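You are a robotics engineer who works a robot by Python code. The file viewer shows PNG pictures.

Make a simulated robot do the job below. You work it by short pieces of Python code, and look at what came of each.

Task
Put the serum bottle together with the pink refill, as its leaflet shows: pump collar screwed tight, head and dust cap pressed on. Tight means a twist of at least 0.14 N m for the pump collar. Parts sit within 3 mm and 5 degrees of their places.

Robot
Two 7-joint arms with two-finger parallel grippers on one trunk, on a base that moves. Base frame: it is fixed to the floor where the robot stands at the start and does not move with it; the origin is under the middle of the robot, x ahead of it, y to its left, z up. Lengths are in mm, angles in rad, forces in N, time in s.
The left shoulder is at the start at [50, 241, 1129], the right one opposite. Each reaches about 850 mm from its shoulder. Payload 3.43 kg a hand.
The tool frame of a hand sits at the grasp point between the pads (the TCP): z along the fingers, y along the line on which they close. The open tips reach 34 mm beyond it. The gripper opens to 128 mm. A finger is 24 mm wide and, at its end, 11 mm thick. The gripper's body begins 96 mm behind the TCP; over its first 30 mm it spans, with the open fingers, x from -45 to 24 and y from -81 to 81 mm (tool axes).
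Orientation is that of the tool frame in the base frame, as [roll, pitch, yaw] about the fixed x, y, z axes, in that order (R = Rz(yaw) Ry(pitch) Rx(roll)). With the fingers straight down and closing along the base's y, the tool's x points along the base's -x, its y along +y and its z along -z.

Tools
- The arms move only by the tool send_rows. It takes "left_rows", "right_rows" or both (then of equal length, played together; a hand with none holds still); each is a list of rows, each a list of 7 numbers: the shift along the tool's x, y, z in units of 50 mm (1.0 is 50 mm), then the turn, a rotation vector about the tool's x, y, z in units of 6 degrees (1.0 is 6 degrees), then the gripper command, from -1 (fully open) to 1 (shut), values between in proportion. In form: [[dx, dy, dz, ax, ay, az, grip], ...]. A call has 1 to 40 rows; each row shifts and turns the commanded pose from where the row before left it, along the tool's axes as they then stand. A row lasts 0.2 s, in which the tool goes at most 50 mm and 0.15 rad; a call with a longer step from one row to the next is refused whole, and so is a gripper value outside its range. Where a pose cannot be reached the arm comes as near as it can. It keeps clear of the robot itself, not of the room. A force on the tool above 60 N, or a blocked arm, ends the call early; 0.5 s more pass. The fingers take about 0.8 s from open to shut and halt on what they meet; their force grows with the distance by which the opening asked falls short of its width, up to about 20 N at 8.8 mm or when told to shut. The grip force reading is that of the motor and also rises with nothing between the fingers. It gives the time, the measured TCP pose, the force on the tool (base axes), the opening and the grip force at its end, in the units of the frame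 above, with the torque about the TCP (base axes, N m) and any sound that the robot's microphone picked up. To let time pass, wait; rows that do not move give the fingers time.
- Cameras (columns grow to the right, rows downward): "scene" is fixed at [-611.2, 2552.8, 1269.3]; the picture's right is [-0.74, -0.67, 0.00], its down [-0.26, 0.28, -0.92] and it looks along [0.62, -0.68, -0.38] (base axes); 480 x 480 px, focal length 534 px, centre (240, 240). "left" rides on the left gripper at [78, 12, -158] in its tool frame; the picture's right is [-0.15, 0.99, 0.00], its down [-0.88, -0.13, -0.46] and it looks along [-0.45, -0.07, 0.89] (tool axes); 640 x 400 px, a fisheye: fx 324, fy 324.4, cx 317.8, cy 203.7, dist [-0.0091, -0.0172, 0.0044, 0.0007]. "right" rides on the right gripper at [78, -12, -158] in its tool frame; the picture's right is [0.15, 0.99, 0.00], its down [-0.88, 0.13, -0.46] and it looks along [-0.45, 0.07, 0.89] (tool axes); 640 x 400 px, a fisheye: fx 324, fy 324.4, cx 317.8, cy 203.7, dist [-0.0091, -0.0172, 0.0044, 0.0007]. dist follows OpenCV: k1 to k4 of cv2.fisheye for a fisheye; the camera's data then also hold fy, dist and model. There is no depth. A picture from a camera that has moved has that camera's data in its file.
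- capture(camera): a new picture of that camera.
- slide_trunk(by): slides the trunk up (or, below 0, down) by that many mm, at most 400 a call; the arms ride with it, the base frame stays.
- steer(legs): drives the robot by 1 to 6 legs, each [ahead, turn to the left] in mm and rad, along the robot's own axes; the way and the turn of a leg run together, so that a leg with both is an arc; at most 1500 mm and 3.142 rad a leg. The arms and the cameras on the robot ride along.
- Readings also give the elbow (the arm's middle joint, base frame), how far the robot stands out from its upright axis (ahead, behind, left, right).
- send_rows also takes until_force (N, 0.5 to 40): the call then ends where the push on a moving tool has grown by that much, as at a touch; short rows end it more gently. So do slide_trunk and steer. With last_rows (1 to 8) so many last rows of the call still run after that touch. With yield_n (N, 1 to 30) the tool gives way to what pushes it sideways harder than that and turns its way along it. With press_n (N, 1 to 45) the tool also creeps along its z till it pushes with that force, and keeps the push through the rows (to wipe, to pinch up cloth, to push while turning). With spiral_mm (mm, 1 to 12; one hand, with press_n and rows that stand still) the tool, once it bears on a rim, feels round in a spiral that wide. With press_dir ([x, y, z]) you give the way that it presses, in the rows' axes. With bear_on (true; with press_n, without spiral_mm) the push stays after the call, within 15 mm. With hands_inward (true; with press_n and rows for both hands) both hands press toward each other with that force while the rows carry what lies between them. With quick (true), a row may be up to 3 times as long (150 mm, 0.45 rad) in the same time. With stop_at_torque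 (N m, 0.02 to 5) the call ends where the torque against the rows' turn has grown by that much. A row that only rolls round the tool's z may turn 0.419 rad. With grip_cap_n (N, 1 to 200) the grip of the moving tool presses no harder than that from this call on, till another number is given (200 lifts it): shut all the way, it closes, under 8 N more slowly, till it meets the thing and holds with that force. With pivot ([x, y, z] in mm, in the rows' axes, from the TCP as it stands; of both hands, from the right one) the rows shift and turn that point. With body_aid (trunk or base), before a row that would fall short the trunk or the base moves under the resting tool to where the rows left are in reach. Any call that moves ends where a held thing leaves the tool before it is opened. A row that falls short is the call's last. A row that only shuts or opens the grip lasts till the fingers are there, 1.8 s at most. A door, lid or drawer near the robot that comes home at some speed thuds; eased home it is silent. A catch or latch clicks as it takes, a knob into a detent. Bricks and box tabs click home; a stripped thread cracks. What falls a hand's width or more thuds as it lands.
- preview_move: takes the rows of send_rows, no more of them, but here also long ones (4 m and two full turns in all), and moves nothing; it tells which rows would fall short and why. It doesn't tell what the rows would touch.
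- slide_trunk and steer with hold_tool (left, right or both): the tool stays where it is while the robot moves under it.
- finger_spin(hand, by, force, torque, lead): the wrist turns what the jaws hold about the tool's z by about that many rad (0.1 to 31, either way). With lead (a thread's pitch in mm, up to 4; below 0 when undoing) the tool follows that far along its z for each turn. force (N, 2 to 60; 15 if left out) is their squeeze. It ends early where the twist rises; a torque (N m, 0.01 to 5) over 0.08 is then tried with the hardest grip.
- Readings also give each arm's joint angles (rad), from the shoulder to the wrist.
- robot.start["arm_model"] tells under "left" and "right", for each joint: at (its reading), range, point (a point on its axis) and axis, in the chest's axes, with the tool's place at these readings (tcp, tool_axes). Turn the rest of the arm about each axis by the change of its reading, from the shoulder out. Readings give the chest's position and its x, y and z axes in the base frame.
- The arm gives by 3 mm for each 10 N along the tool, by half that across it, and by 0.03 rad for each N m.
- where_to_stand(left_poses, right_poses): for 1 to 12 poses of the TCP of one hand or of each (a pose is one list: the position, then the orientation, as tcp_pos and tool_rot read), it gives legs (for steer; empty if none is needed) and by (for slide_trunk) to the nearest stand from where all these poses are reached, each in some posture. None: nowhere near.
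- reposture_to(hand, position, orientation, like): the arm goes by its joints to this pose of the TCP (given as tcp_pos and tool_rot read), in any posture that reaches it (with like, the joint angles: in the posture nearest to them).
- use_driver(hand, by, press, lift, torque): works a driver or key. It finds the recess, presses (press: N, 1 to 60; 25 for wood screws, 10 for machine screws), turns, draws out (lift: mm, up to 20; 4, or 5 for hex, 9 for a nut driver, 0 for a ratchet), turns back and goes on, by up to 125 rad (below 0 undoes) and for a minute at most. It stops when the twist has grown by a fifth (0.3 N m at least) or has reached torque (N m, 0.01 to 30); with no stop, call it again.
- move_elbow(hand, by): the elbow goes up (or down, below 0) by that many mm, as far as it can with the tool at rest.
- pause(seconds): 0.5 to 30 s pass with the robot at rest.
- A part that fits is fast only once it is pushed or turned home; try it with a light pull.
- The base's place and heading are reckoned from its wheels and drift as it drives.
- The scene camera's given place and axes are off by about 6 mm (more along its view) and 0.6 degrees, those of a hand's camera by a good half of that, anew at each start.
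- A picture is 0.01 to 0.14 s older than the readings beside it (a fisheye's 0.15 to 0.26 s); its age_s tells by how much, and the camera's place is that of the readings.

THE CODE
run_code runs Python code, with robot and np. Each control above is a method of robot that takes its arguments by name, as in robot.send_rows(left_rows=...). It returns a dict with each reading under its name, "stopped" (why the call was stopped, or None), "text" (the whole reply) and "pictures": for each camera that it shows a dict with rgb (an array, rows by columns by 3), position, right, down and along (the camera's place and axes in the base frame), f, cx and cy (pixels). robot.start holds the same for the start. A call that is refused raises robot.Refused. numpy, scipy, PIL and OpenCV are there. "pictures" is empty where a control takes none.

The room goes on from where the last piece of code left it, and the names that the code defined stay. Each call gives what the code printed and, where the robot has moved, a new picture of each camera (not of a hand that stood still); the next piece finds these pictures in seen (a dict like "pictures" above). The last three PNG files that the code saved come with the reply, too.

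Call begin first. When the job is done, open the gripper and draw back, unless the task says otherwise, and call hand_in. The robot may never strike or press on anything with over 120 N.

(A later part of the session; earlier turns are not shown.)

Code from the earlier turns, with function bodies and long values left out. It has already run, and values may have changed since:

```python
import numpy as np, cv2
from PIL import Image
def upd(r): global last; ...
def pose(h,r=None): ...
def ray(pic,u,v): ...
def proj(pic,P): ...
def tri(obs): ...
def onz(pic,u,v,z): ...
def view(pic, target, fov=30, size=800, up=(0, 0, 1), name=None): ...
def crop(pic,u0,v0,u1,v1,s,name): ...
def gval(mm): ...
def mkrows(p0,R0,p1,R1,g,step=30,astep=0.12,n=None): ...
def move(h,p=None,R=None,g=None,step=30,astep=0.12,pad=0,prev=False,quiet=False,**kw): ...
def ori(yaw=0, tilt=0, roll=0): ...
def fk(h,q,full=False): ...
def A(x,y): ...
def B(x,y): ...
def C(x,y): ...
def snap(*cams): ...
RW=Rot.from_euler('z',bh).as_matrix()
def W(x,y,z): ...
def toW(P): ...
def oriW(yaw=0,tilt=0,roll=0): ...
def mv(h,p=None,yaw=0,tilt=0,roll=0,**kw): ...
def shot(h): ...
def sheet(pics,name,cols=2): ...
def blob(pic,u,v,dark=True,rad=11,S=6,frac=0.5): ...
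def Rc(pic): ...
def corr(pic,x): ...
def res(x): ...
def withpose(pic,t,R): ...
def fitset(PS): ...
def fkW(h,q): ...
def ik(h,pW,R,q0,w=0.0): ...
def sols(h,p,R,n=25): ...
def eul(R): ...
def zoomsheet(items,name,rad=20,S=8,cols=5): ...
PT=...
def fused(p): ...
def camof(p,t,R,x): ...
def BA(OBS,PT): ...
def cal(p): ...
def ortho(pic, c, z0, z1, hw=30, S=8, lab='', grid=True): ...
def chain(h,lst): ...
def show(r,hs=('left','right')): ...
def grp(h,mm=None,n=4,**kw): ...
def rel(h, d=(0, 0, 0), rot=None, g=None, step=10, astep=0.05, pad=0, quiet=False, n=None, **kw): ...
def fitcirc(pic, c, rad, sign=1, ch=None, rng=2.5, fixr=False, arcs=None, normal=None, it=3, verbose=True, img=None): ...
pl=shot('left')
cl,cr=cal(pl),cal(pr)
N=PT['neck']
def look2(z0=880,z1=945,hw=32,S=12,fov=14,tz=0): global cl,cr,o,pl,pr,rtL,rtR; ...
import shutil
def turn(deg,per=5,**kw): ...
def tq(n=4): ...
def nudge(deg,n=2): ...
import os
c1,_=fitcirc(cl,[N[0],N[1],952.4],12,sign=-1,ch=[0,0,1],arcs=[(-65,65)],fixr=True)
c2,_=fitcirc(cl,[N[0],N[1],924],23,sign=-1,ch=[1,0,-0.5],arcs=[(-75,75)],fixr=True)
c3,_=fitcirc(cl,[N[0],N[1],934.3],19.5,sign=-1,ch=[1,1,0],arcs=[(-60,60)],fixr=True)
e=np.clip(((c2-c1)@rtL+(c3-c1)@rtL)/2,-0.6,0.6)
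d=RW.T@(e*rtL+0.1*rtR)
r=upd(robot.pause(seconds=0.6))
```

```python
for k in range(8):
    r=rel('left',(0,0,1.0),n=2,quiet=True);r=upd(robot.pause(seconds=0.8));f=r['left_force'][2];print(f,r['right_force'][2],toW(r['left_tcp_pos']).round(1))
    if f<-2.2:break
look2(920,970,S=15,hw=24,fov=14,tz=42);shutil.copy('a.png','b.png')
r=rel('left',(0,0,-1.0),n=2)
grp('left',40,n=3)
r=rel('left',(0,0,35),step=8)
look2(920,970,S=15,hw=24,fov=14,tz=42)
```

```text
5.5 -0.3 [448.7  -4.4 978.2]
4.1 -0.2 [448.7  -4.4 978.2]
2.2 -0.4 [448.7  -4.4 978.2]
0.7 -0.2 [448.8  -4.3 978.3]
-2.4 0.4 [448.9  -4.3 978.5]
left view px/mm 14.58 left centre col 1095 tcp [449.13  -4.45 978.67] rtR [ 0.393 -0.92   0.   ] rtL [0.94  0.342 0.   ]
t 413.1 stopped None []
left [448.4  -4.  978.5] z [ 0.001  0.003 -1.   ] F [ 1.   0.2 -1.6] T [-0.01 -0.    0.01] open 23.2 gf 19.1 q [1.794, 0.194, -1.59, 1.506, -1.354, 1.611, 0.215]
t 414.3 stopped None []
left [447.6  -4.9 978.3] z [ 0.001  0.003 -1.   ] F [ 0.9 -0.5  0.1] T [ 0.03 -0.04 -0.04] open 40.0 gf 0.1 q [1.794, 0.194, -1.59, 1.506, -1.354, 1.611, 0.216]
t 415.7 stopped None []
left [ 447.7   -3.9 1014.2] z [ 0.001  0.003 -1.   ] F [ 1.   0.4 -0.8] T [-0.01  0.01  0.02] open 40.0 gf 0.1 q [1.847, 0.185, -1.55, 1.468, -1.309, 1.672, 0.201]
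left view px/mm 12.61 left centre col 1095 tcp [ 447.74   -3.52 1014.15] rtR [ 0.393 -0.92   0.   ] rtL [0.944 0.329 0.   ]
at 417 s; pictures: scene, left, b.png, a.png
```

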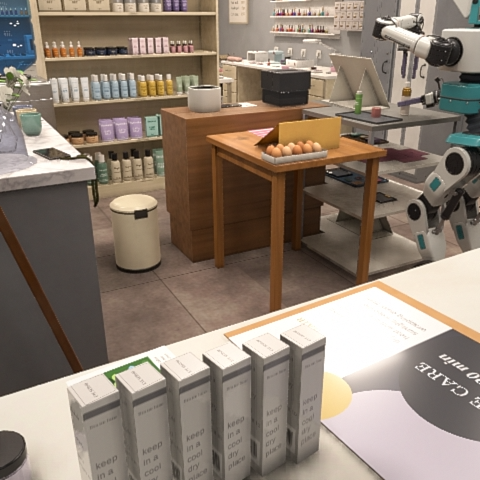

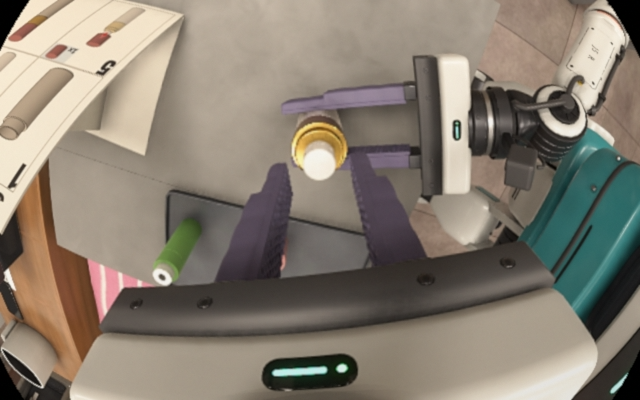

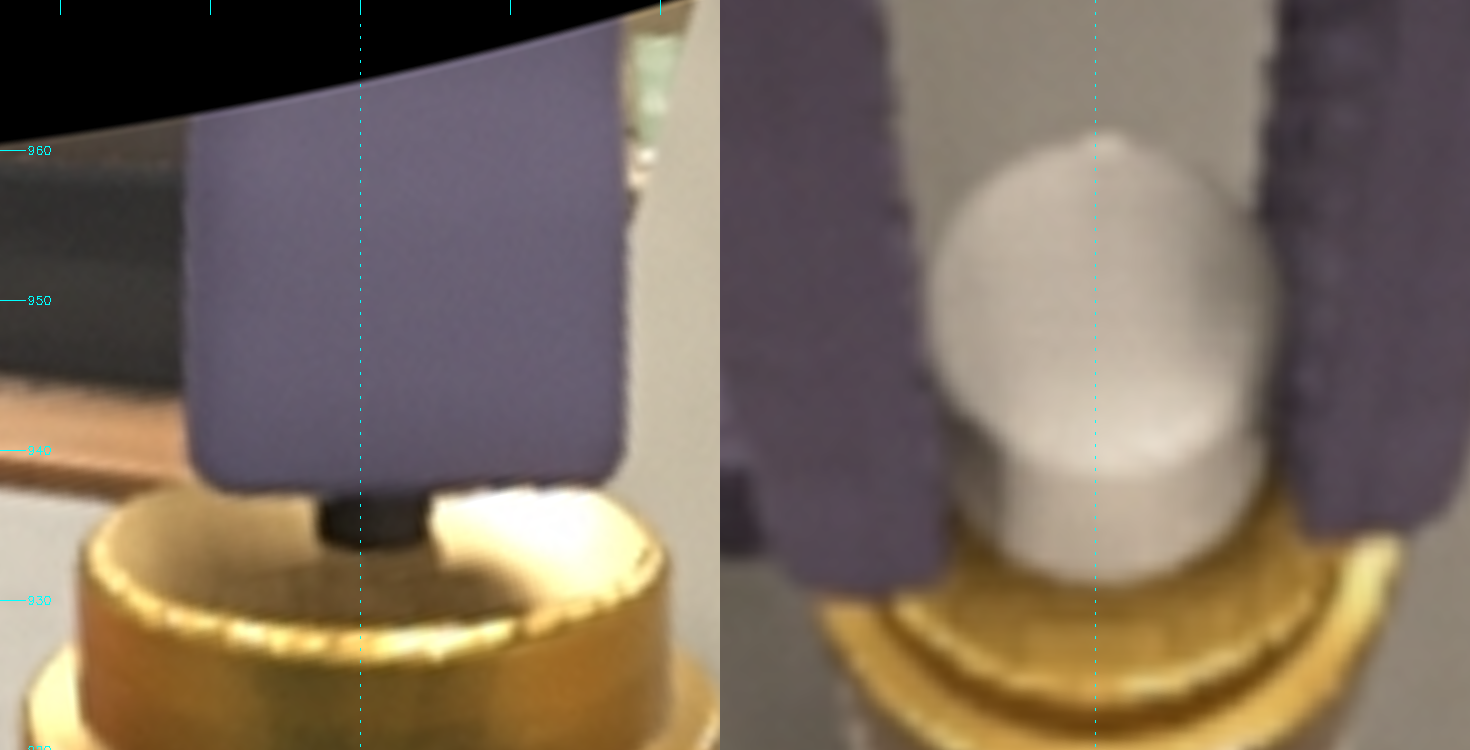

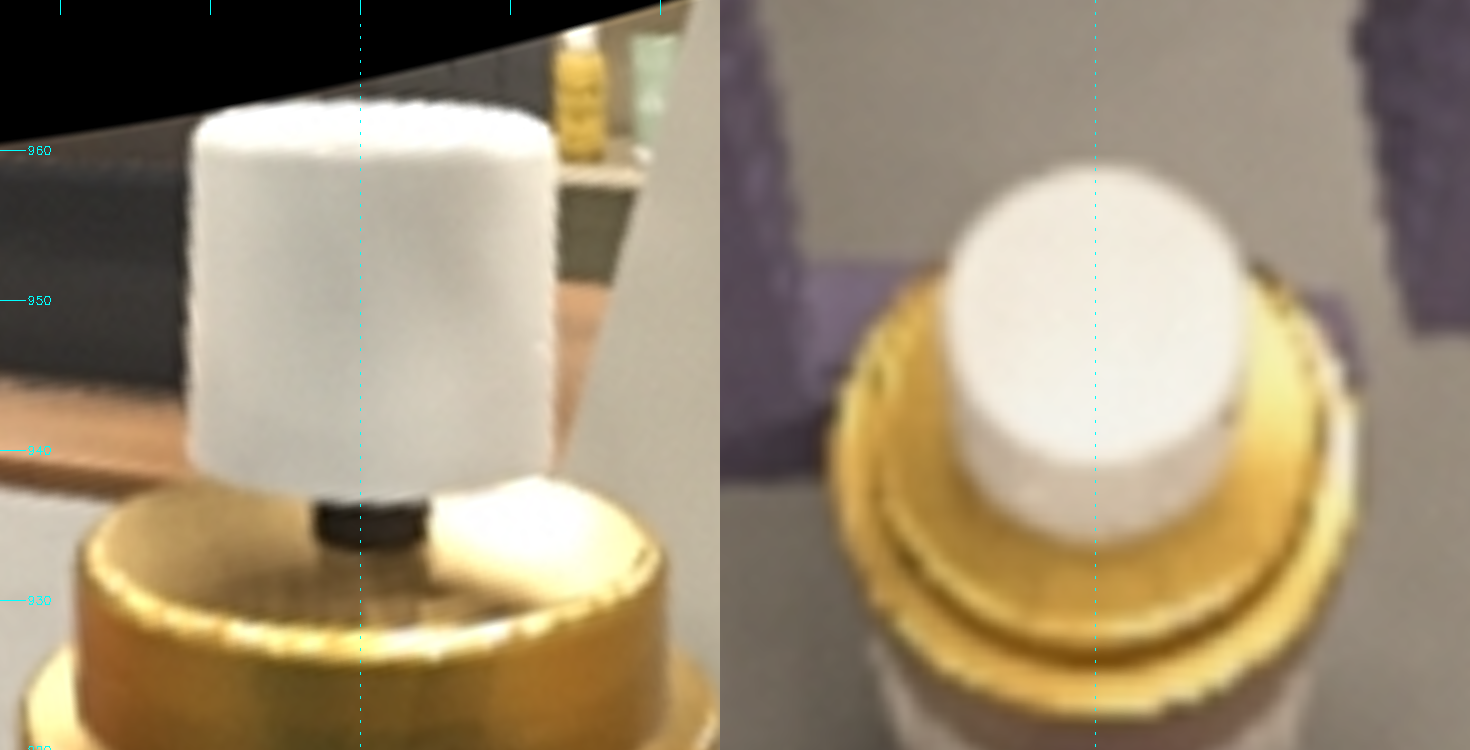

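```python
r=mv('left',(456.2,177.9,1015),117,0,step=20,g=gval(66))
r=mv('left',(456.2,177.9,895),117,0,step=12)
p=shot('left');c=cal(p)
cc,rr=fitcirc(c,[*PT['cap'][:2],846.5],23,sign=-1,ch=[1,0,0]);print('in tool',c['Rt'].T@(cc-c['tcp']),toW(c['tcp']))
d=toW(cc)-toW(c['tcp']);r=rel('left',(d[0],d[1],848-toW(c['tcp'])[2]),step=5,until_force=4)
grp('left',55,n=2)
p=shot('left');c=cal(p)
cc,rr=fitcirc(c,cc,23,sign=-1,ch=[1,0,0]);print('in tool',c['Rt'].T@(cc-c['tcp']),toW(c['tcp']))
prr=shot('right');crr=cal(prr)
oh=ortho(crr,cc,790,860,hw=45,S=10)
zoomsheet([(p,proj(c,cc),'cap')],'b.png',rad=70,S=5,cols=1)
Image.fromarray(np.hstack([oh['rgb'],np.array(Image.open('b.png'))])).save('a.png');os.remove('b.png')
```

```text
t 419.2 stopped None []
left [ 454.9  175.3 1015.6] z [ 0.001  0.004 -1.   ] F [-0.1 -0.6  0. ] T [ 0.02 -0.03 -0.01] open 66.1 gf 0.1 q [1.854, 0.7, -1.557, 1.735, -1.325, 1.728, -0.044]
t 421.7 stopped None []
left [457.7 178.8 894.1] z [ 0.001  0.004 -1.   ] F [ 0.7 -1.1 -0.1] T [-0.04  0.01 -0.01] open 66.1 gf 0.0 q [1.639, 0.73, -1.656, 1.803, -1.532, 1.524, -0.028]
circle [456.26 177.95 846.5 ] dia 45.63 mad 0.1 n 90
in tool [ 0.142  1.681 46.76 ] [457.639 178.714 893.264]
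t 424.7 stopped None []
left [454.9 179.2 847.9] z [ 0.001  0.004 -1.   ] F [ 0.  -0.4 -0.2] T [-0.01  0.01 -0.02] open 66.1 gf 0.0 q [1.569, 0.723, -1.714, 1.801, -1.607, 1.433, -0.017]
t 425.7 stopped None []
left [455.8 177.3 847.8] z [-0.005 -0.004 -1.   ] F [ 0.  -0.6 -0.3] T [ 0.03  0.   -0.03] open 55.2 gf 0.0 q [1.567, 0.726, -1.71, 1.796, -1.6, 1.429, -0.026]
circle [455.96 177.62 846.5 ] dia 45.59 mad 0.11 n 90
in tool [ 0.373 -0.22   1.655] [455.604 177.859 848.156]
at 427 s; pictures: scene, left, a.png
```

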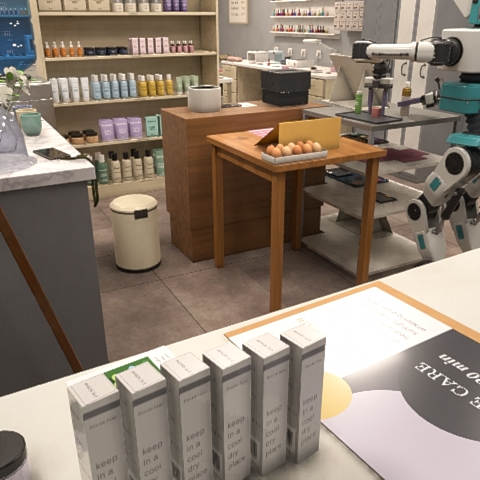

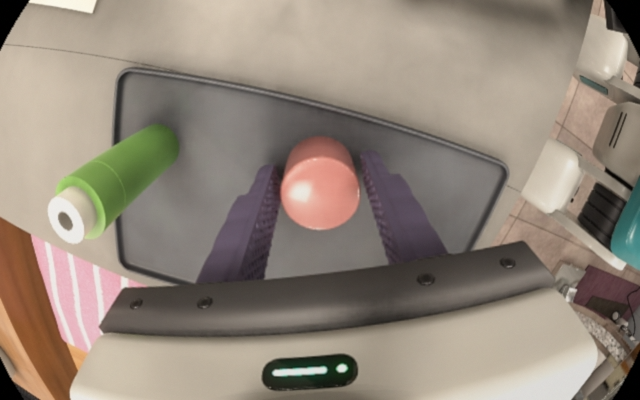

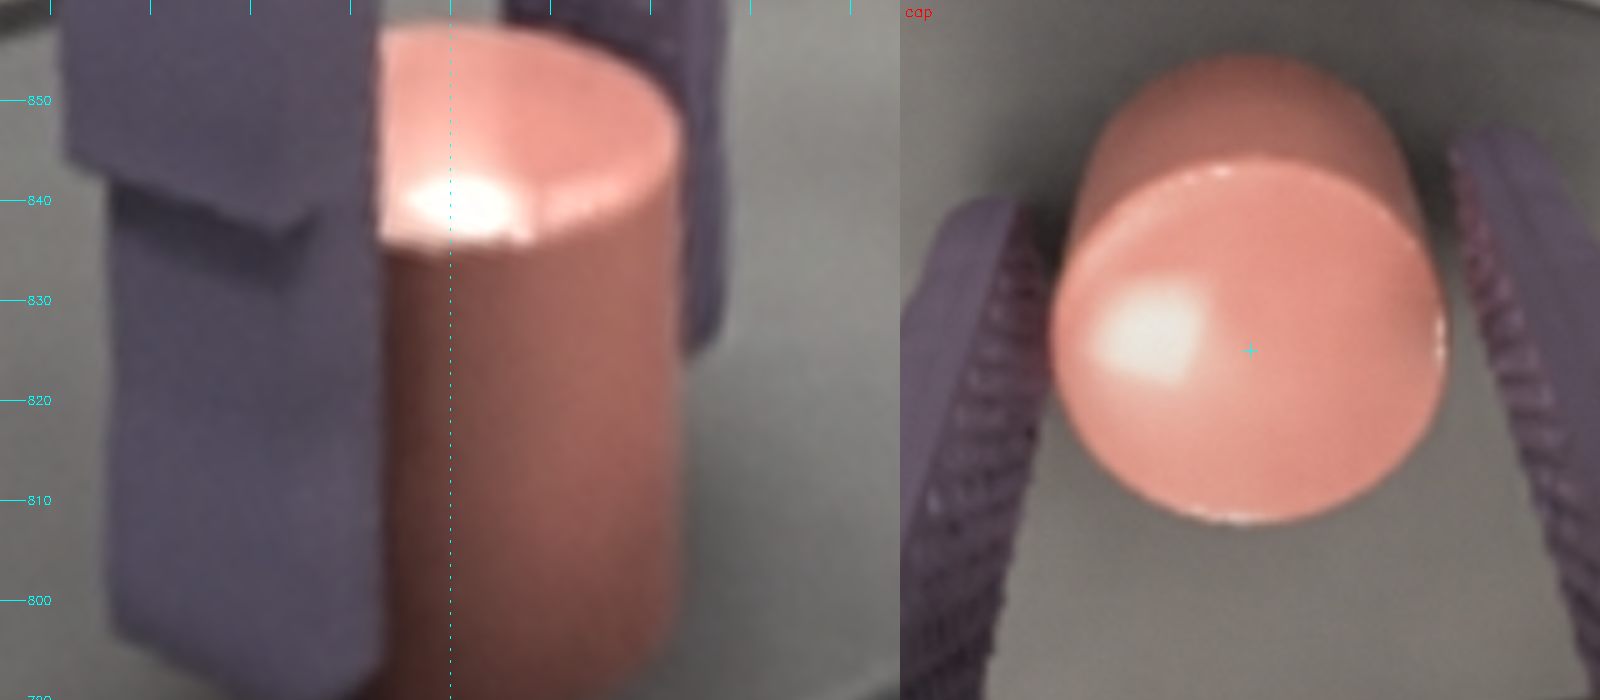

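```python
grp('left',None,n=3,grip_cap_n=6)
grp('left',None,n=3,grip_cap_n=200)
p=shot('left');c=cal(p);pc0=p
cc,rr=fitcirc(c,cc,22.8,sign=-1,ch=[1,0,0],arcs=[(-60,60),(120,240)]);print('in tool',c['Rt'].T@(cc-c['tcp']),toW(c['tcp']))
r=rel('left',(0,0,20),step=5)
r=mv('left',(456,177,1035),117,0,step=15)
r=mv('left',(448.7,-4.2,1035),117,0,step=15)
r=mv('left',(448.7,-4.2,1012),117,0,step=5,until_force=3)
look2(910,970,S=12,hw=30,fov=17,tz=42)
zoomsheet([(pc0,(321,180),'before'),(pl,(321,180),'after')],'b.png',rad=60,S=5,cols=2)
```

```text
t 428.5 stopped None []
left [455.8 177.3 847.9] z [-0.005 -0.004 -1.   ] F [-0.1 -0.7  0. ] T [ 0.02  0.02 -0.02] open 45.9 gf 5.9 q [1.567, 0.726, -1.71, 1.796, -1.6, 1.429, -0.026]
t 429.2 stopped None []
left [455.8 177.3 847.9] z [-0.005 -0.004 -1.   ] F [0.  0.2 0.3] T [ 0.01  0.01 -0.02] open 45.0 gf 19.0 q [1.567, 0.726, -1.71, 1.796, -1.6, 1.429, -0.026]
circle [455.8  177.56 846.5 ] dia 45.66 mad 0.1 n 80
in tool [ 0.354 -0.05   1.609] [455.606 177.864 848.108]
t 430.8 stopped None []
left [455.8 178.6 868.3] z [-0.004 -0.006 -1.   ] F [-0.4  0.1  0.3] T [ 0.02  0.03 -0.02] open 45.1 gf 19.3 q [1.599, 0.733, -1.688, 1.803, -1.569, 1.468, -0.03]
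t 433.6 stopped None []
left [ 454.5  176.5 1035.8] z [ 0.     0.001 -1.   ] F [-0.4 -1.1 -0.2] T [ 0.   -0.03 -0.01] open 45.1 gf 19.8 q [1.871, 0.684, -1.524, 1.705, -1.306, 1.773, -0.045]
t 436.7 stopped None []
left [ 448.7   -5.1 1034.8] z [ 0.005  0.004 -1.   ] F [-0.1 -0.5  0.2] T [-0.02  0.   -0.01] open 45.1 gf 19.2 q [1.874, 0.175, -1.527, 1.436, -1.292, 1.705, 0.187]
t 438.2 stopped None []
left [ 448.    -4.2 1011.2] z [ 0.002 -0.005 -1.   ] F [-0.5 -0.8 -0.3] T [-0.02  0.06 -0.01] open 45.1 gf 19.5 q [1.836, 0.192, -1.546, 1.475, -1.318, 1.663, 0.197]
left view px/mm 10.06 left centre col 1080 tcp [ 448.69   -3.47 1011.06] rtR [ 0.392 -0.92   0.   ] rtL [0.94  0.341 0.   ]
at 439 s; pictures: scene, left, a.png, b.png
```

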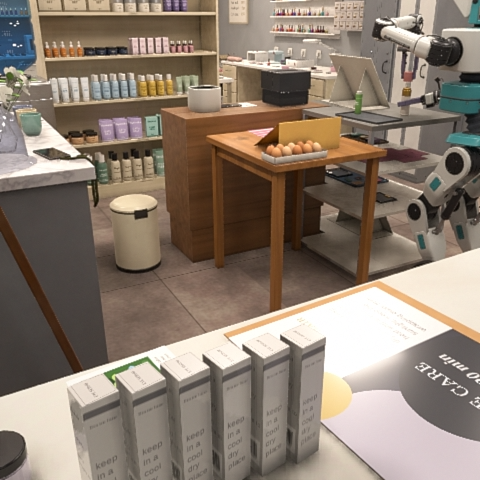

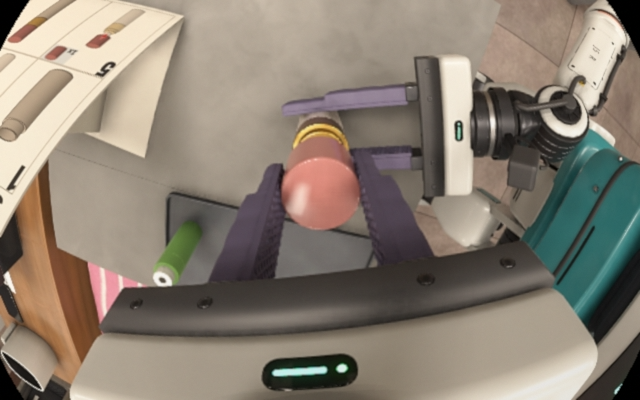

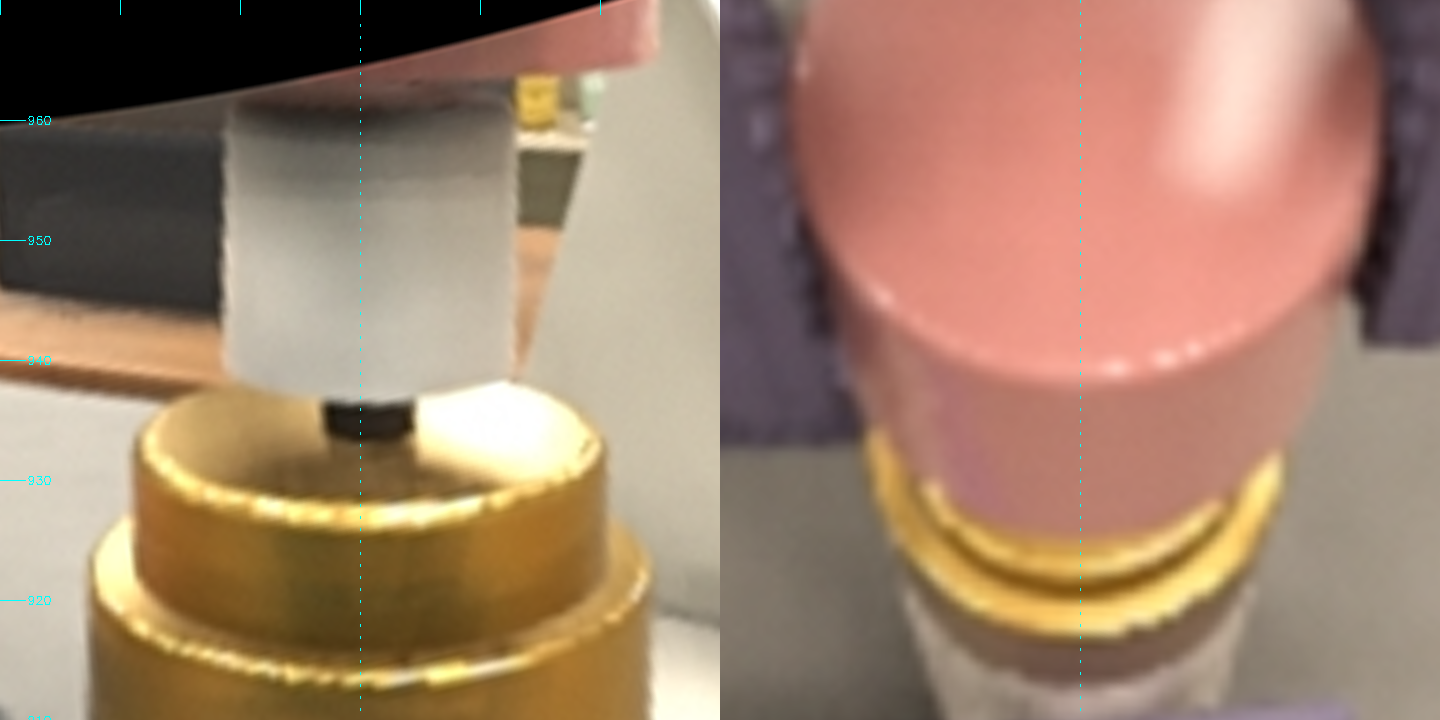

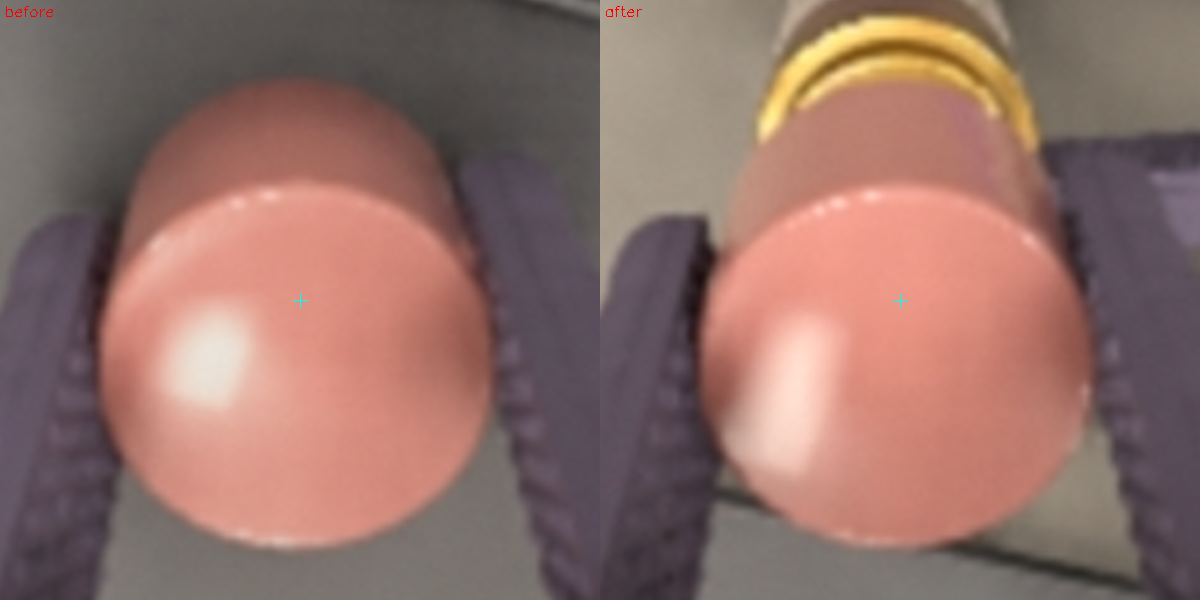

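```python
r=rel('left',(0,0,-28),step=3,until_force=3)
look2(910,970,S=12,hw=30,fov=17,tz=30)
def capoff(zb):
    c1,_=fitcirc(cl,[N[0],N[1],zb+44],22.8,sign=-1,ch=[1,0,0],arcs=[(-60,60),(120,240)])
    c2,_=fitcirc(cl,[N[0],N[1],924],23,sign=-1,ch=[1,0,-0.5],arcs=[(-55,55)],fixr=True)
    print('collar-cap top along rtL',(c2-c1)@rtL)
capoff(937.5)
```

```text
t 441.5 stopped None []
left [448.7  -3.4 982.3] z [ 0.001 -0.005 -1.   ] F [ 0.1 -0.5 -0.3] T [ 0.02 -0.   -0.01] open 45.1 gf 18.8 q [1.792, 0.201, -1.576, 1.504, -1.356, 1.62, 0.208]
left view px/mm 10.73 left centre col 1080 tcp [449.05  -3.41 983.25] rtR [ 0.392 -0.92   0.   ] rtL [0.939 0.345 0.   ]
circle [449.18  -3.61 981.5 ] dia 45.25 mad 0.19 n 80
circle [448.21  -3.99 924.  ] dia 46 mad 0.11 n 37
collar-cap top along rtL -1.0486286522318298
at 443 s; pictures: scene, left, a.png
```

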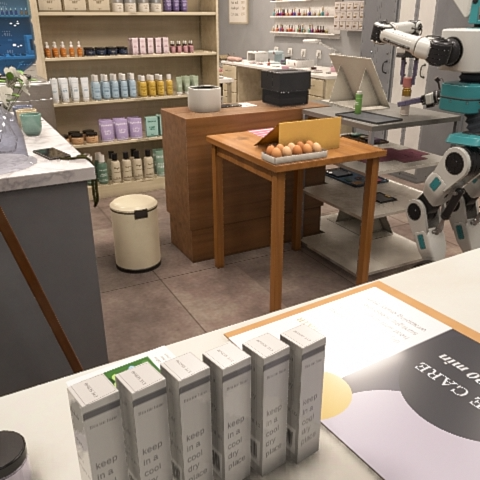

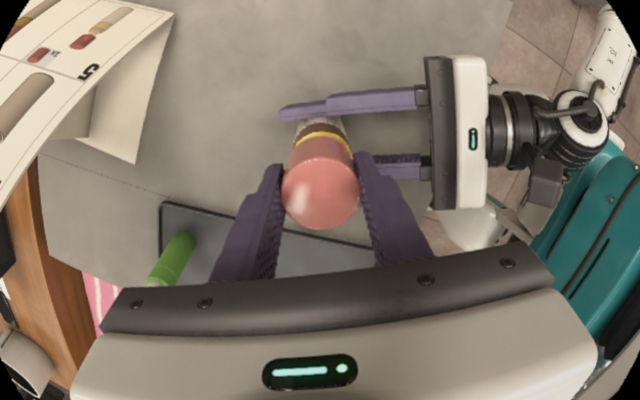

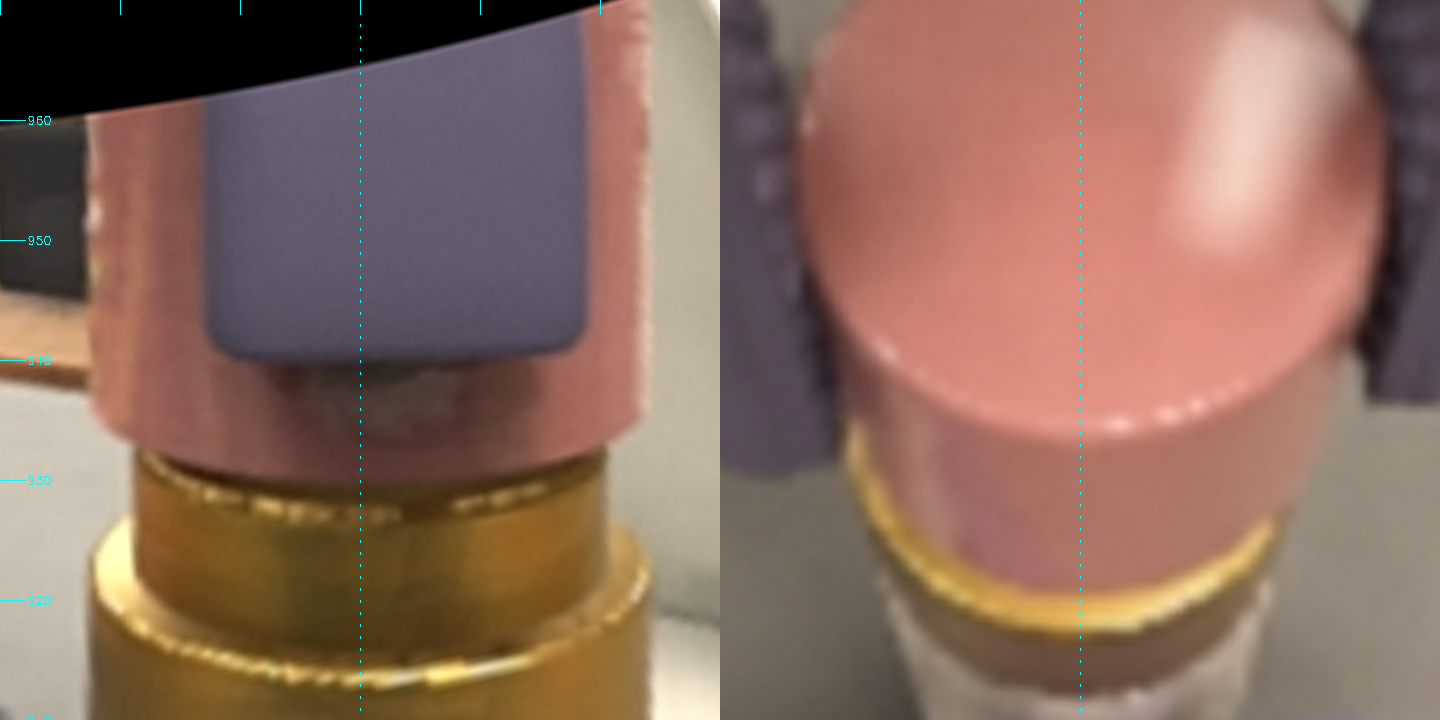

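```python
d=RW.T@(-1.2*rtL+0.15*rtR)
r=rel('left',(d[0],d[1],-1.0),n=2)
look2(910,970,S=12,hw=30,fov=17,tz=30);capoff(936.5);shutil.copy('a.png','b.png')
r=rel('left',(0,0,-14),step=0.7,until_force=4)
r=upd(robot.pause(seconds=1));show(r)
look2(910,970,S=12,hw=30,fov=17,tz=30)
```

```text
t 443.1 stopped None []
left [448.2  -4.2 982.6] z [ 0.002 -0.005 -1.   ] F [0.3 0.1 0.1] T [0.03 0.02 0.03] open 45.1 gf 19.4 q [1.791, 0.201, -1.576, 1.511, -1.358, 1.616, 0.213]
left view px/mm 10.75 left centre col 1080 tcp [448.22  -4.24 982.48] rtR [ 0.392 -0.92   0.   ] rtL [0.943 0.333 0.   ]
circle [448.3   -4.31 980.5 ] dia 45.31 mad 0.16 n 80
circle [448.72  -4.06 924.  ] dia 46 mad 0.05 n 37
collar-cap top along rtL 0.47604017543997523
t 448.9 stopped stopped in row 20 (left hand): the force on the tool changed by as much as was asked; the commanded pose now lies on the row's line, as far along as the tool got ["stopped in row 20 (left hand): the force on the tool changed by as much as was asked; the commanded pose now lies on the row's line, as far along as the tool got"]
left [448.7  -5.1 970.5] z [ 0.002 -0.005 -1.   ] F [ 1.5  0.5 -0.2] T [-0.01 -0.    0.01] open 45.1 gf 18.9 q [1.773, 0.202, -1.588, 1.518, -1.375, 1.599, 0.216]
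t 449.9 stopped None []
left [448.8  -5.  970.5] z [ 0.001 -0.005 -1.   ] F [ 0.3 -0.3  0.1] T [ 0.01 -0.01  0.  ] open 45.1 gf 19.1 q [1.773, 0.202, -1.588, 1.518, -1.375, 1.599, 0.216]
right [446.1  -5.7 862.9] z [ 0.855  0.451 -0.257] F [0.2 0.2 0. ] T [-0.01  0.02 -0.01] open 44.9 gf 19.0 q [0.12, 0.452, -0.923, 2.203, -0.445, -0.815, -2.33]
left view px/mm 11.3 left centre col 1080 tcp [448.91  -5.14 970.34] rtR [ 0.392 -0.92   0.   ] rtL [0.942 0.336 0.   ]
at 451 s; pictures: scene, left, b.png, a.png
```

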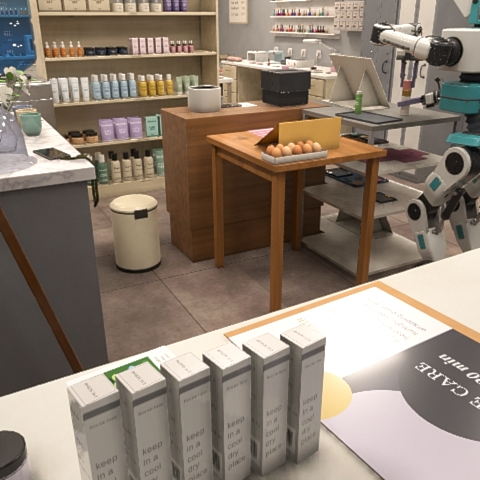

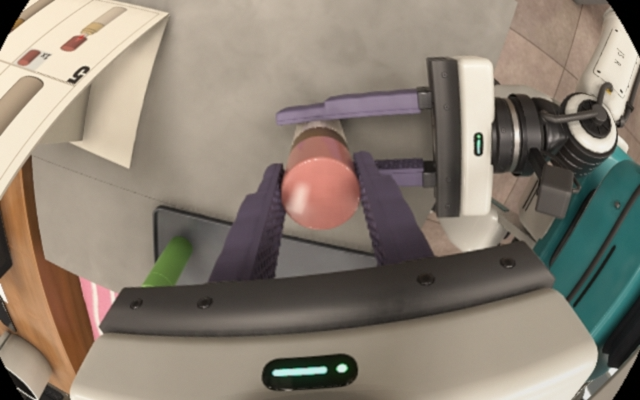

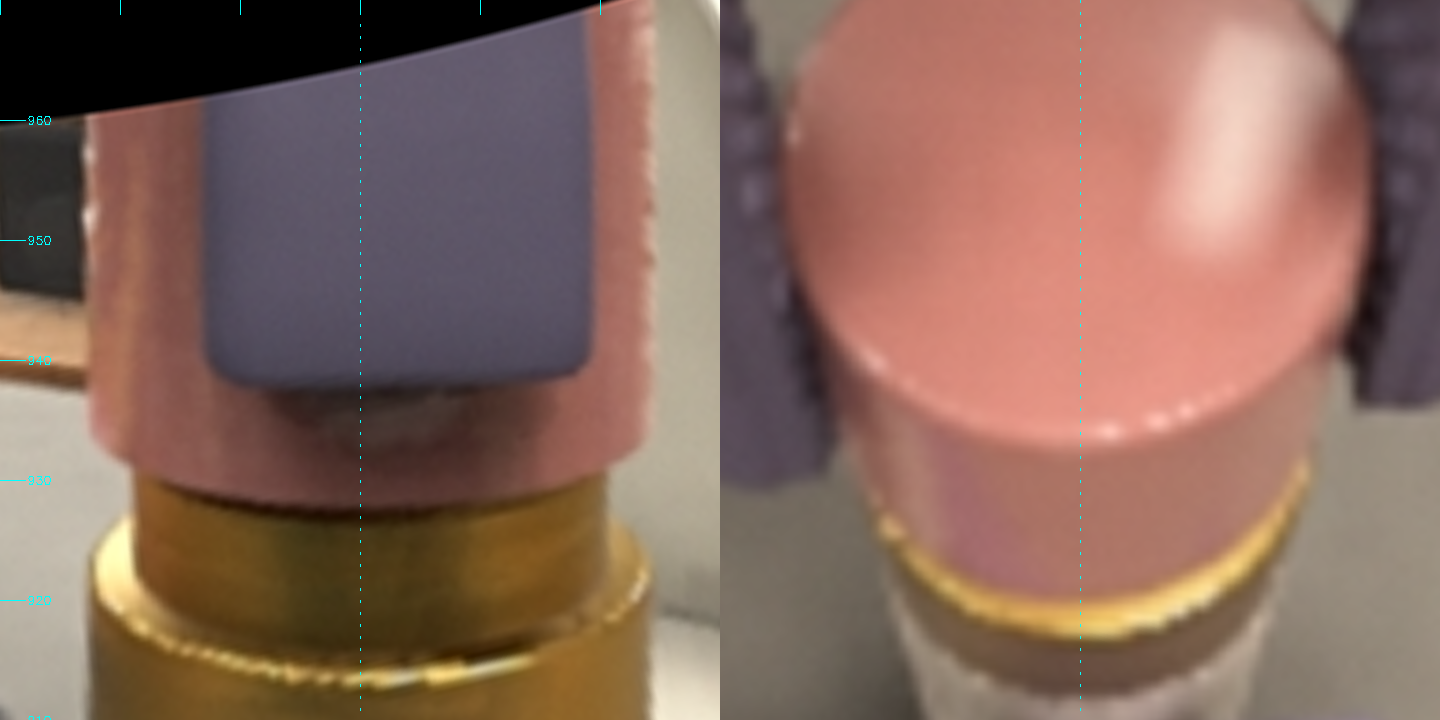

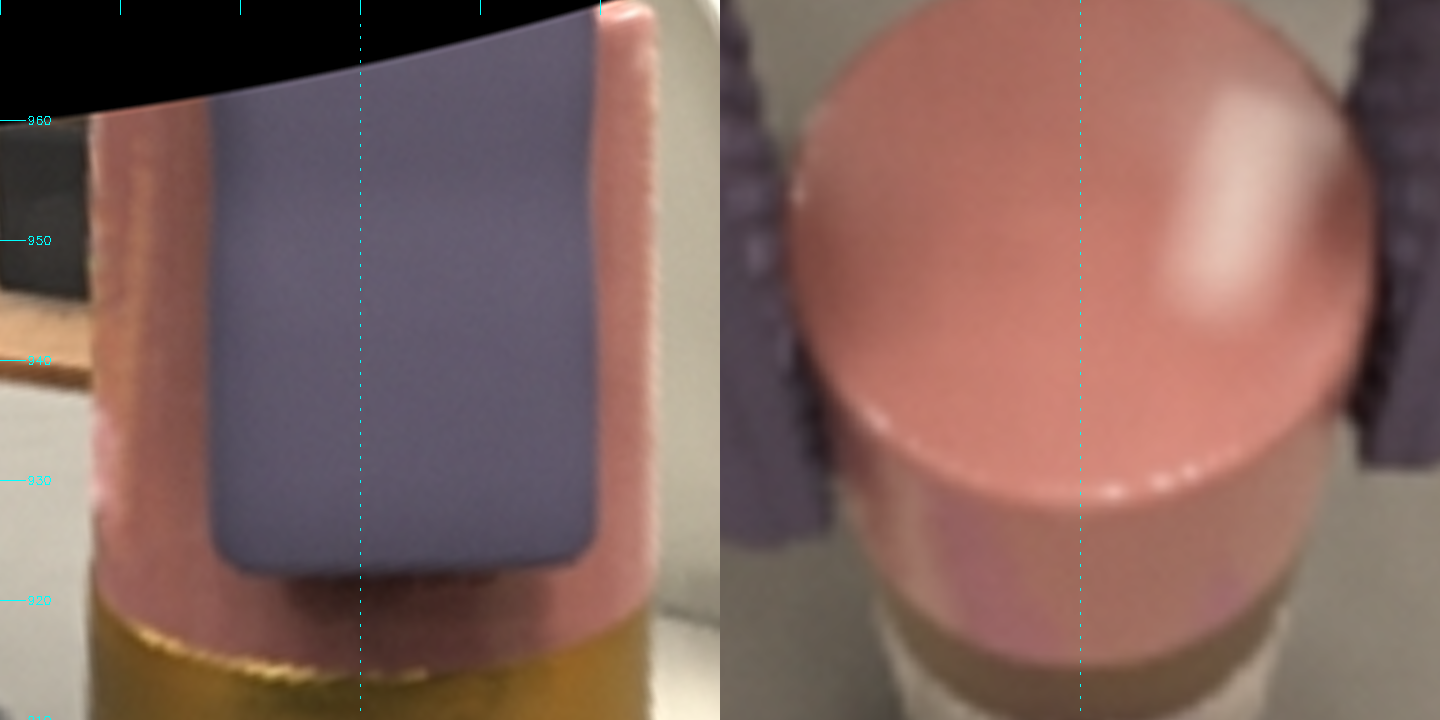

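```python
d=RW.T@(-0.3*rtR);r=rel('left',(d[0],d[1],0))
r=rel('left',(0,0,-10),step=0.6,until_force=15)
r=upd(robot.pause(seconds=1));show(r)
look2(910,970,S=12,hw=30,fov=17,tz=30)
```

```text
t 451.1 stopped None []
left [448.7  -5.1 970.5] z [ 0.001 -0.005 -1.   ] F [ 0.4 -0.1  1.5] T [0.02 0.03 0.01] open 45.1 gf 18.5 q [1.773, 0.202, -1.588, 1.518, -1.375, 1.599, 0.216]
t 454.6 stopped stopped in row 15 (left hand): the force on the tool changed by as much as was asked; the commanded pose now lies on the row's line, as far along as the tool got ['heard: snap', "stopped in row 15 (left hand): the force on the tool changed by as much as was asked; the commanded pose now lies on the row's line, as far along as the tool got"]
left [448.7  -4.9 970.6] z [ 0.001 -0.003 -1.   ] F [-0.8 -0.7  1.8] T [0.06 0.01 0.04] open 45.1 gf 19.6 q [1.773, 0.202, -1.588, 1.518, -1.375, 1.6, 0.218]
t 455.6 stopped None []
left [448.7  -4.9 970.6] z [ 0.001 -0.003 -1.   ] F [1.  0.6 0.5] T [0. 0. 0.] open 45.1 gf 18.7 q [1.773, 0.201, -1.588, 1.518, -1.375, 1.6, 0.216]
right [446.   -5.8 863. ] z [ 0.855  0.45  -0.257] F [-0.7 -0.1  0.2] T [ 0.02 -0.03 -0.04] open 44.9 gf 18.7 q [0.12, 0.452, -0.923, 2.203, -0.447, -0.815, -2.328]
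left view px/mm 11.3 left centre col 1080 tcp [448.71  -4.99 970.47] rtR [ 0.393 -0.92   0.   ] rtL [0.943 0.333 0.   ]
at 457 s; pictures: scene, a.png
```

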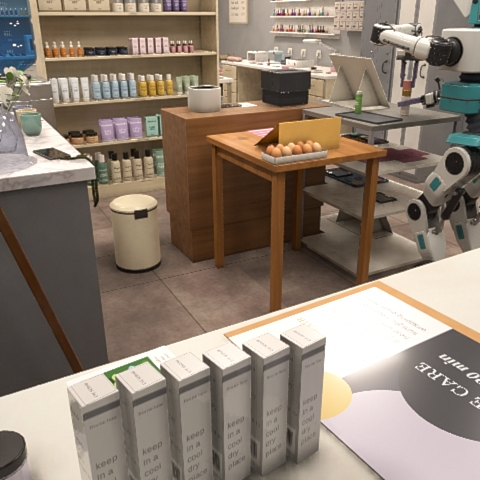

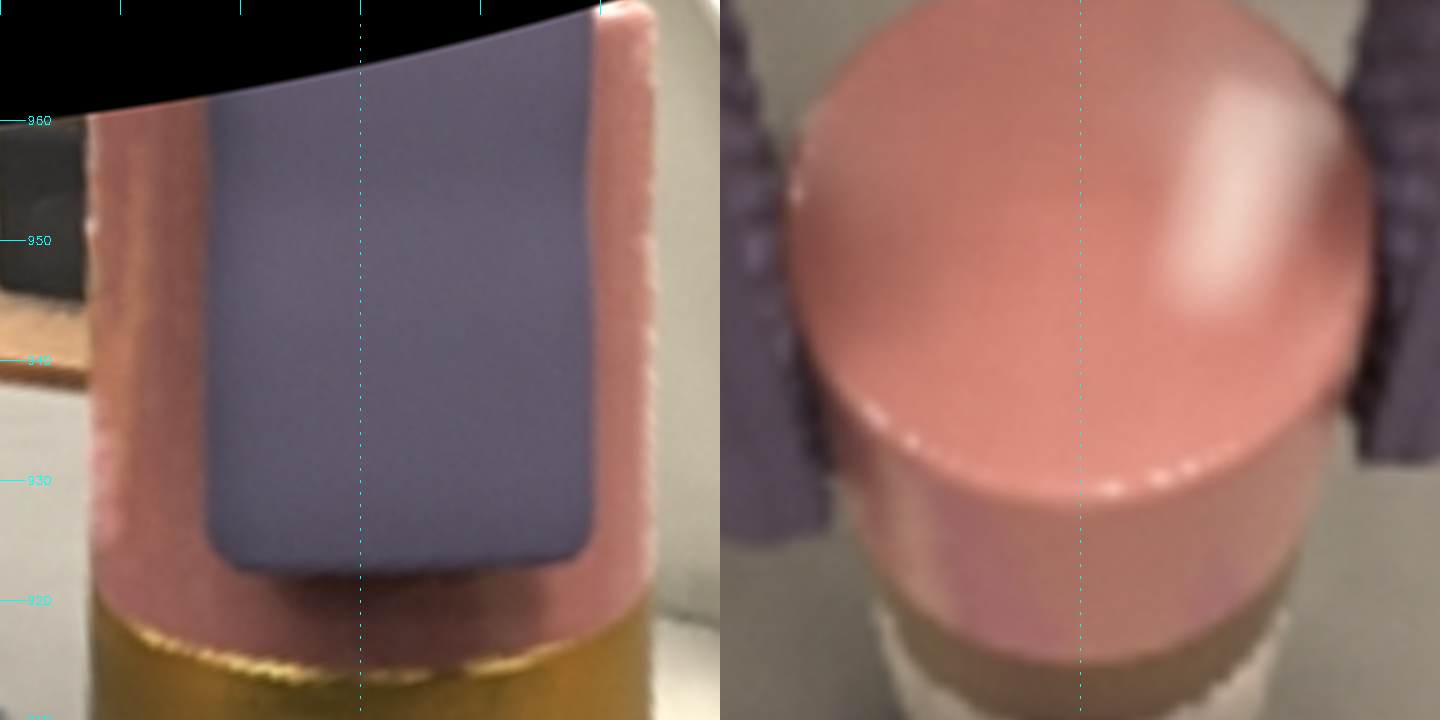

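```python
for k in range(5):
    r=rel('left',(0,0,0.7),n=2,quiet=True);r=upd(robot.pause(seconds=0.8));f=r['left_force'][2];print(f,r['right_force'][2],toW(r['left_tcp_pos']).round(1),[l for l in r['text'].split('\n') if 'heard' in l])
    if f<-2.0:break
look2(910,970,S=12,hw=30,fov=17,tz=30);shutil.copy('a.png','b.png')
r=rel('left',(0,0,-1.2),n=2)
grp('left',66,n=3)
r=rel('left',(0,0,80),step=10)
look2(880,975,S=8,hw=30,fov=17,tz=30)
```

```text
0.9 0.8 [448.7  -4.9 970.6] []
-0.7 -0.4 [448.6  -4.8 970.6] []
-2.8 0.6 [448.8  -4.7 970.6] []
left view px/mm 11.3 left centre col 1080 tcp [448.95  -4.83 970.45] rtR [ 0.393 -0.92   0.   ] rtL [0.941 0.338 0.   ]
t 461.9 stopped None []
left [448.8  -4.7 970.6] z [ 0.002 -0.005 -1.   ] F [-0.8  0.  -1.1] T [0.   0.   0.02] open 45.1 gf 19.0 q [1.772, 0.202, -1.587, 1.518, -1.375, 1.6, 0.216]
t 463.1 stopped None []
left [448.9  -4.8 970.6] z [ 0.002 -0.005 -1.   ] F [-0.1 -0.6 -0.7] T [-0.05 -0.02 -0.01] open 66.1 gf 0.0 q [1.772, 0.202, -1.587, 1.518, -1.375, 1.6, 0.216]
t 465.1 stopped None []
left [ 447.4   -3.8 1050.6] z [ 0.001 -0.005 -1.   ] F [ 0.3 -0.5 -0.3] T [ 0.   -0.04 -0.02] open 66.1 gf 0.0 q [1.892, 0.175, -1.497, 1.417, -1.274, 1.737, 0.178]
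left view px/mm 8.81 left centre col 860 tcp [ 447.8    -4.01 1050.34] rtR [ 0.393 -0.92   0.   ] rtL [0.945 0.328 0.   ]
at 466 s; pictures: scene, left, b.png, a.png
```

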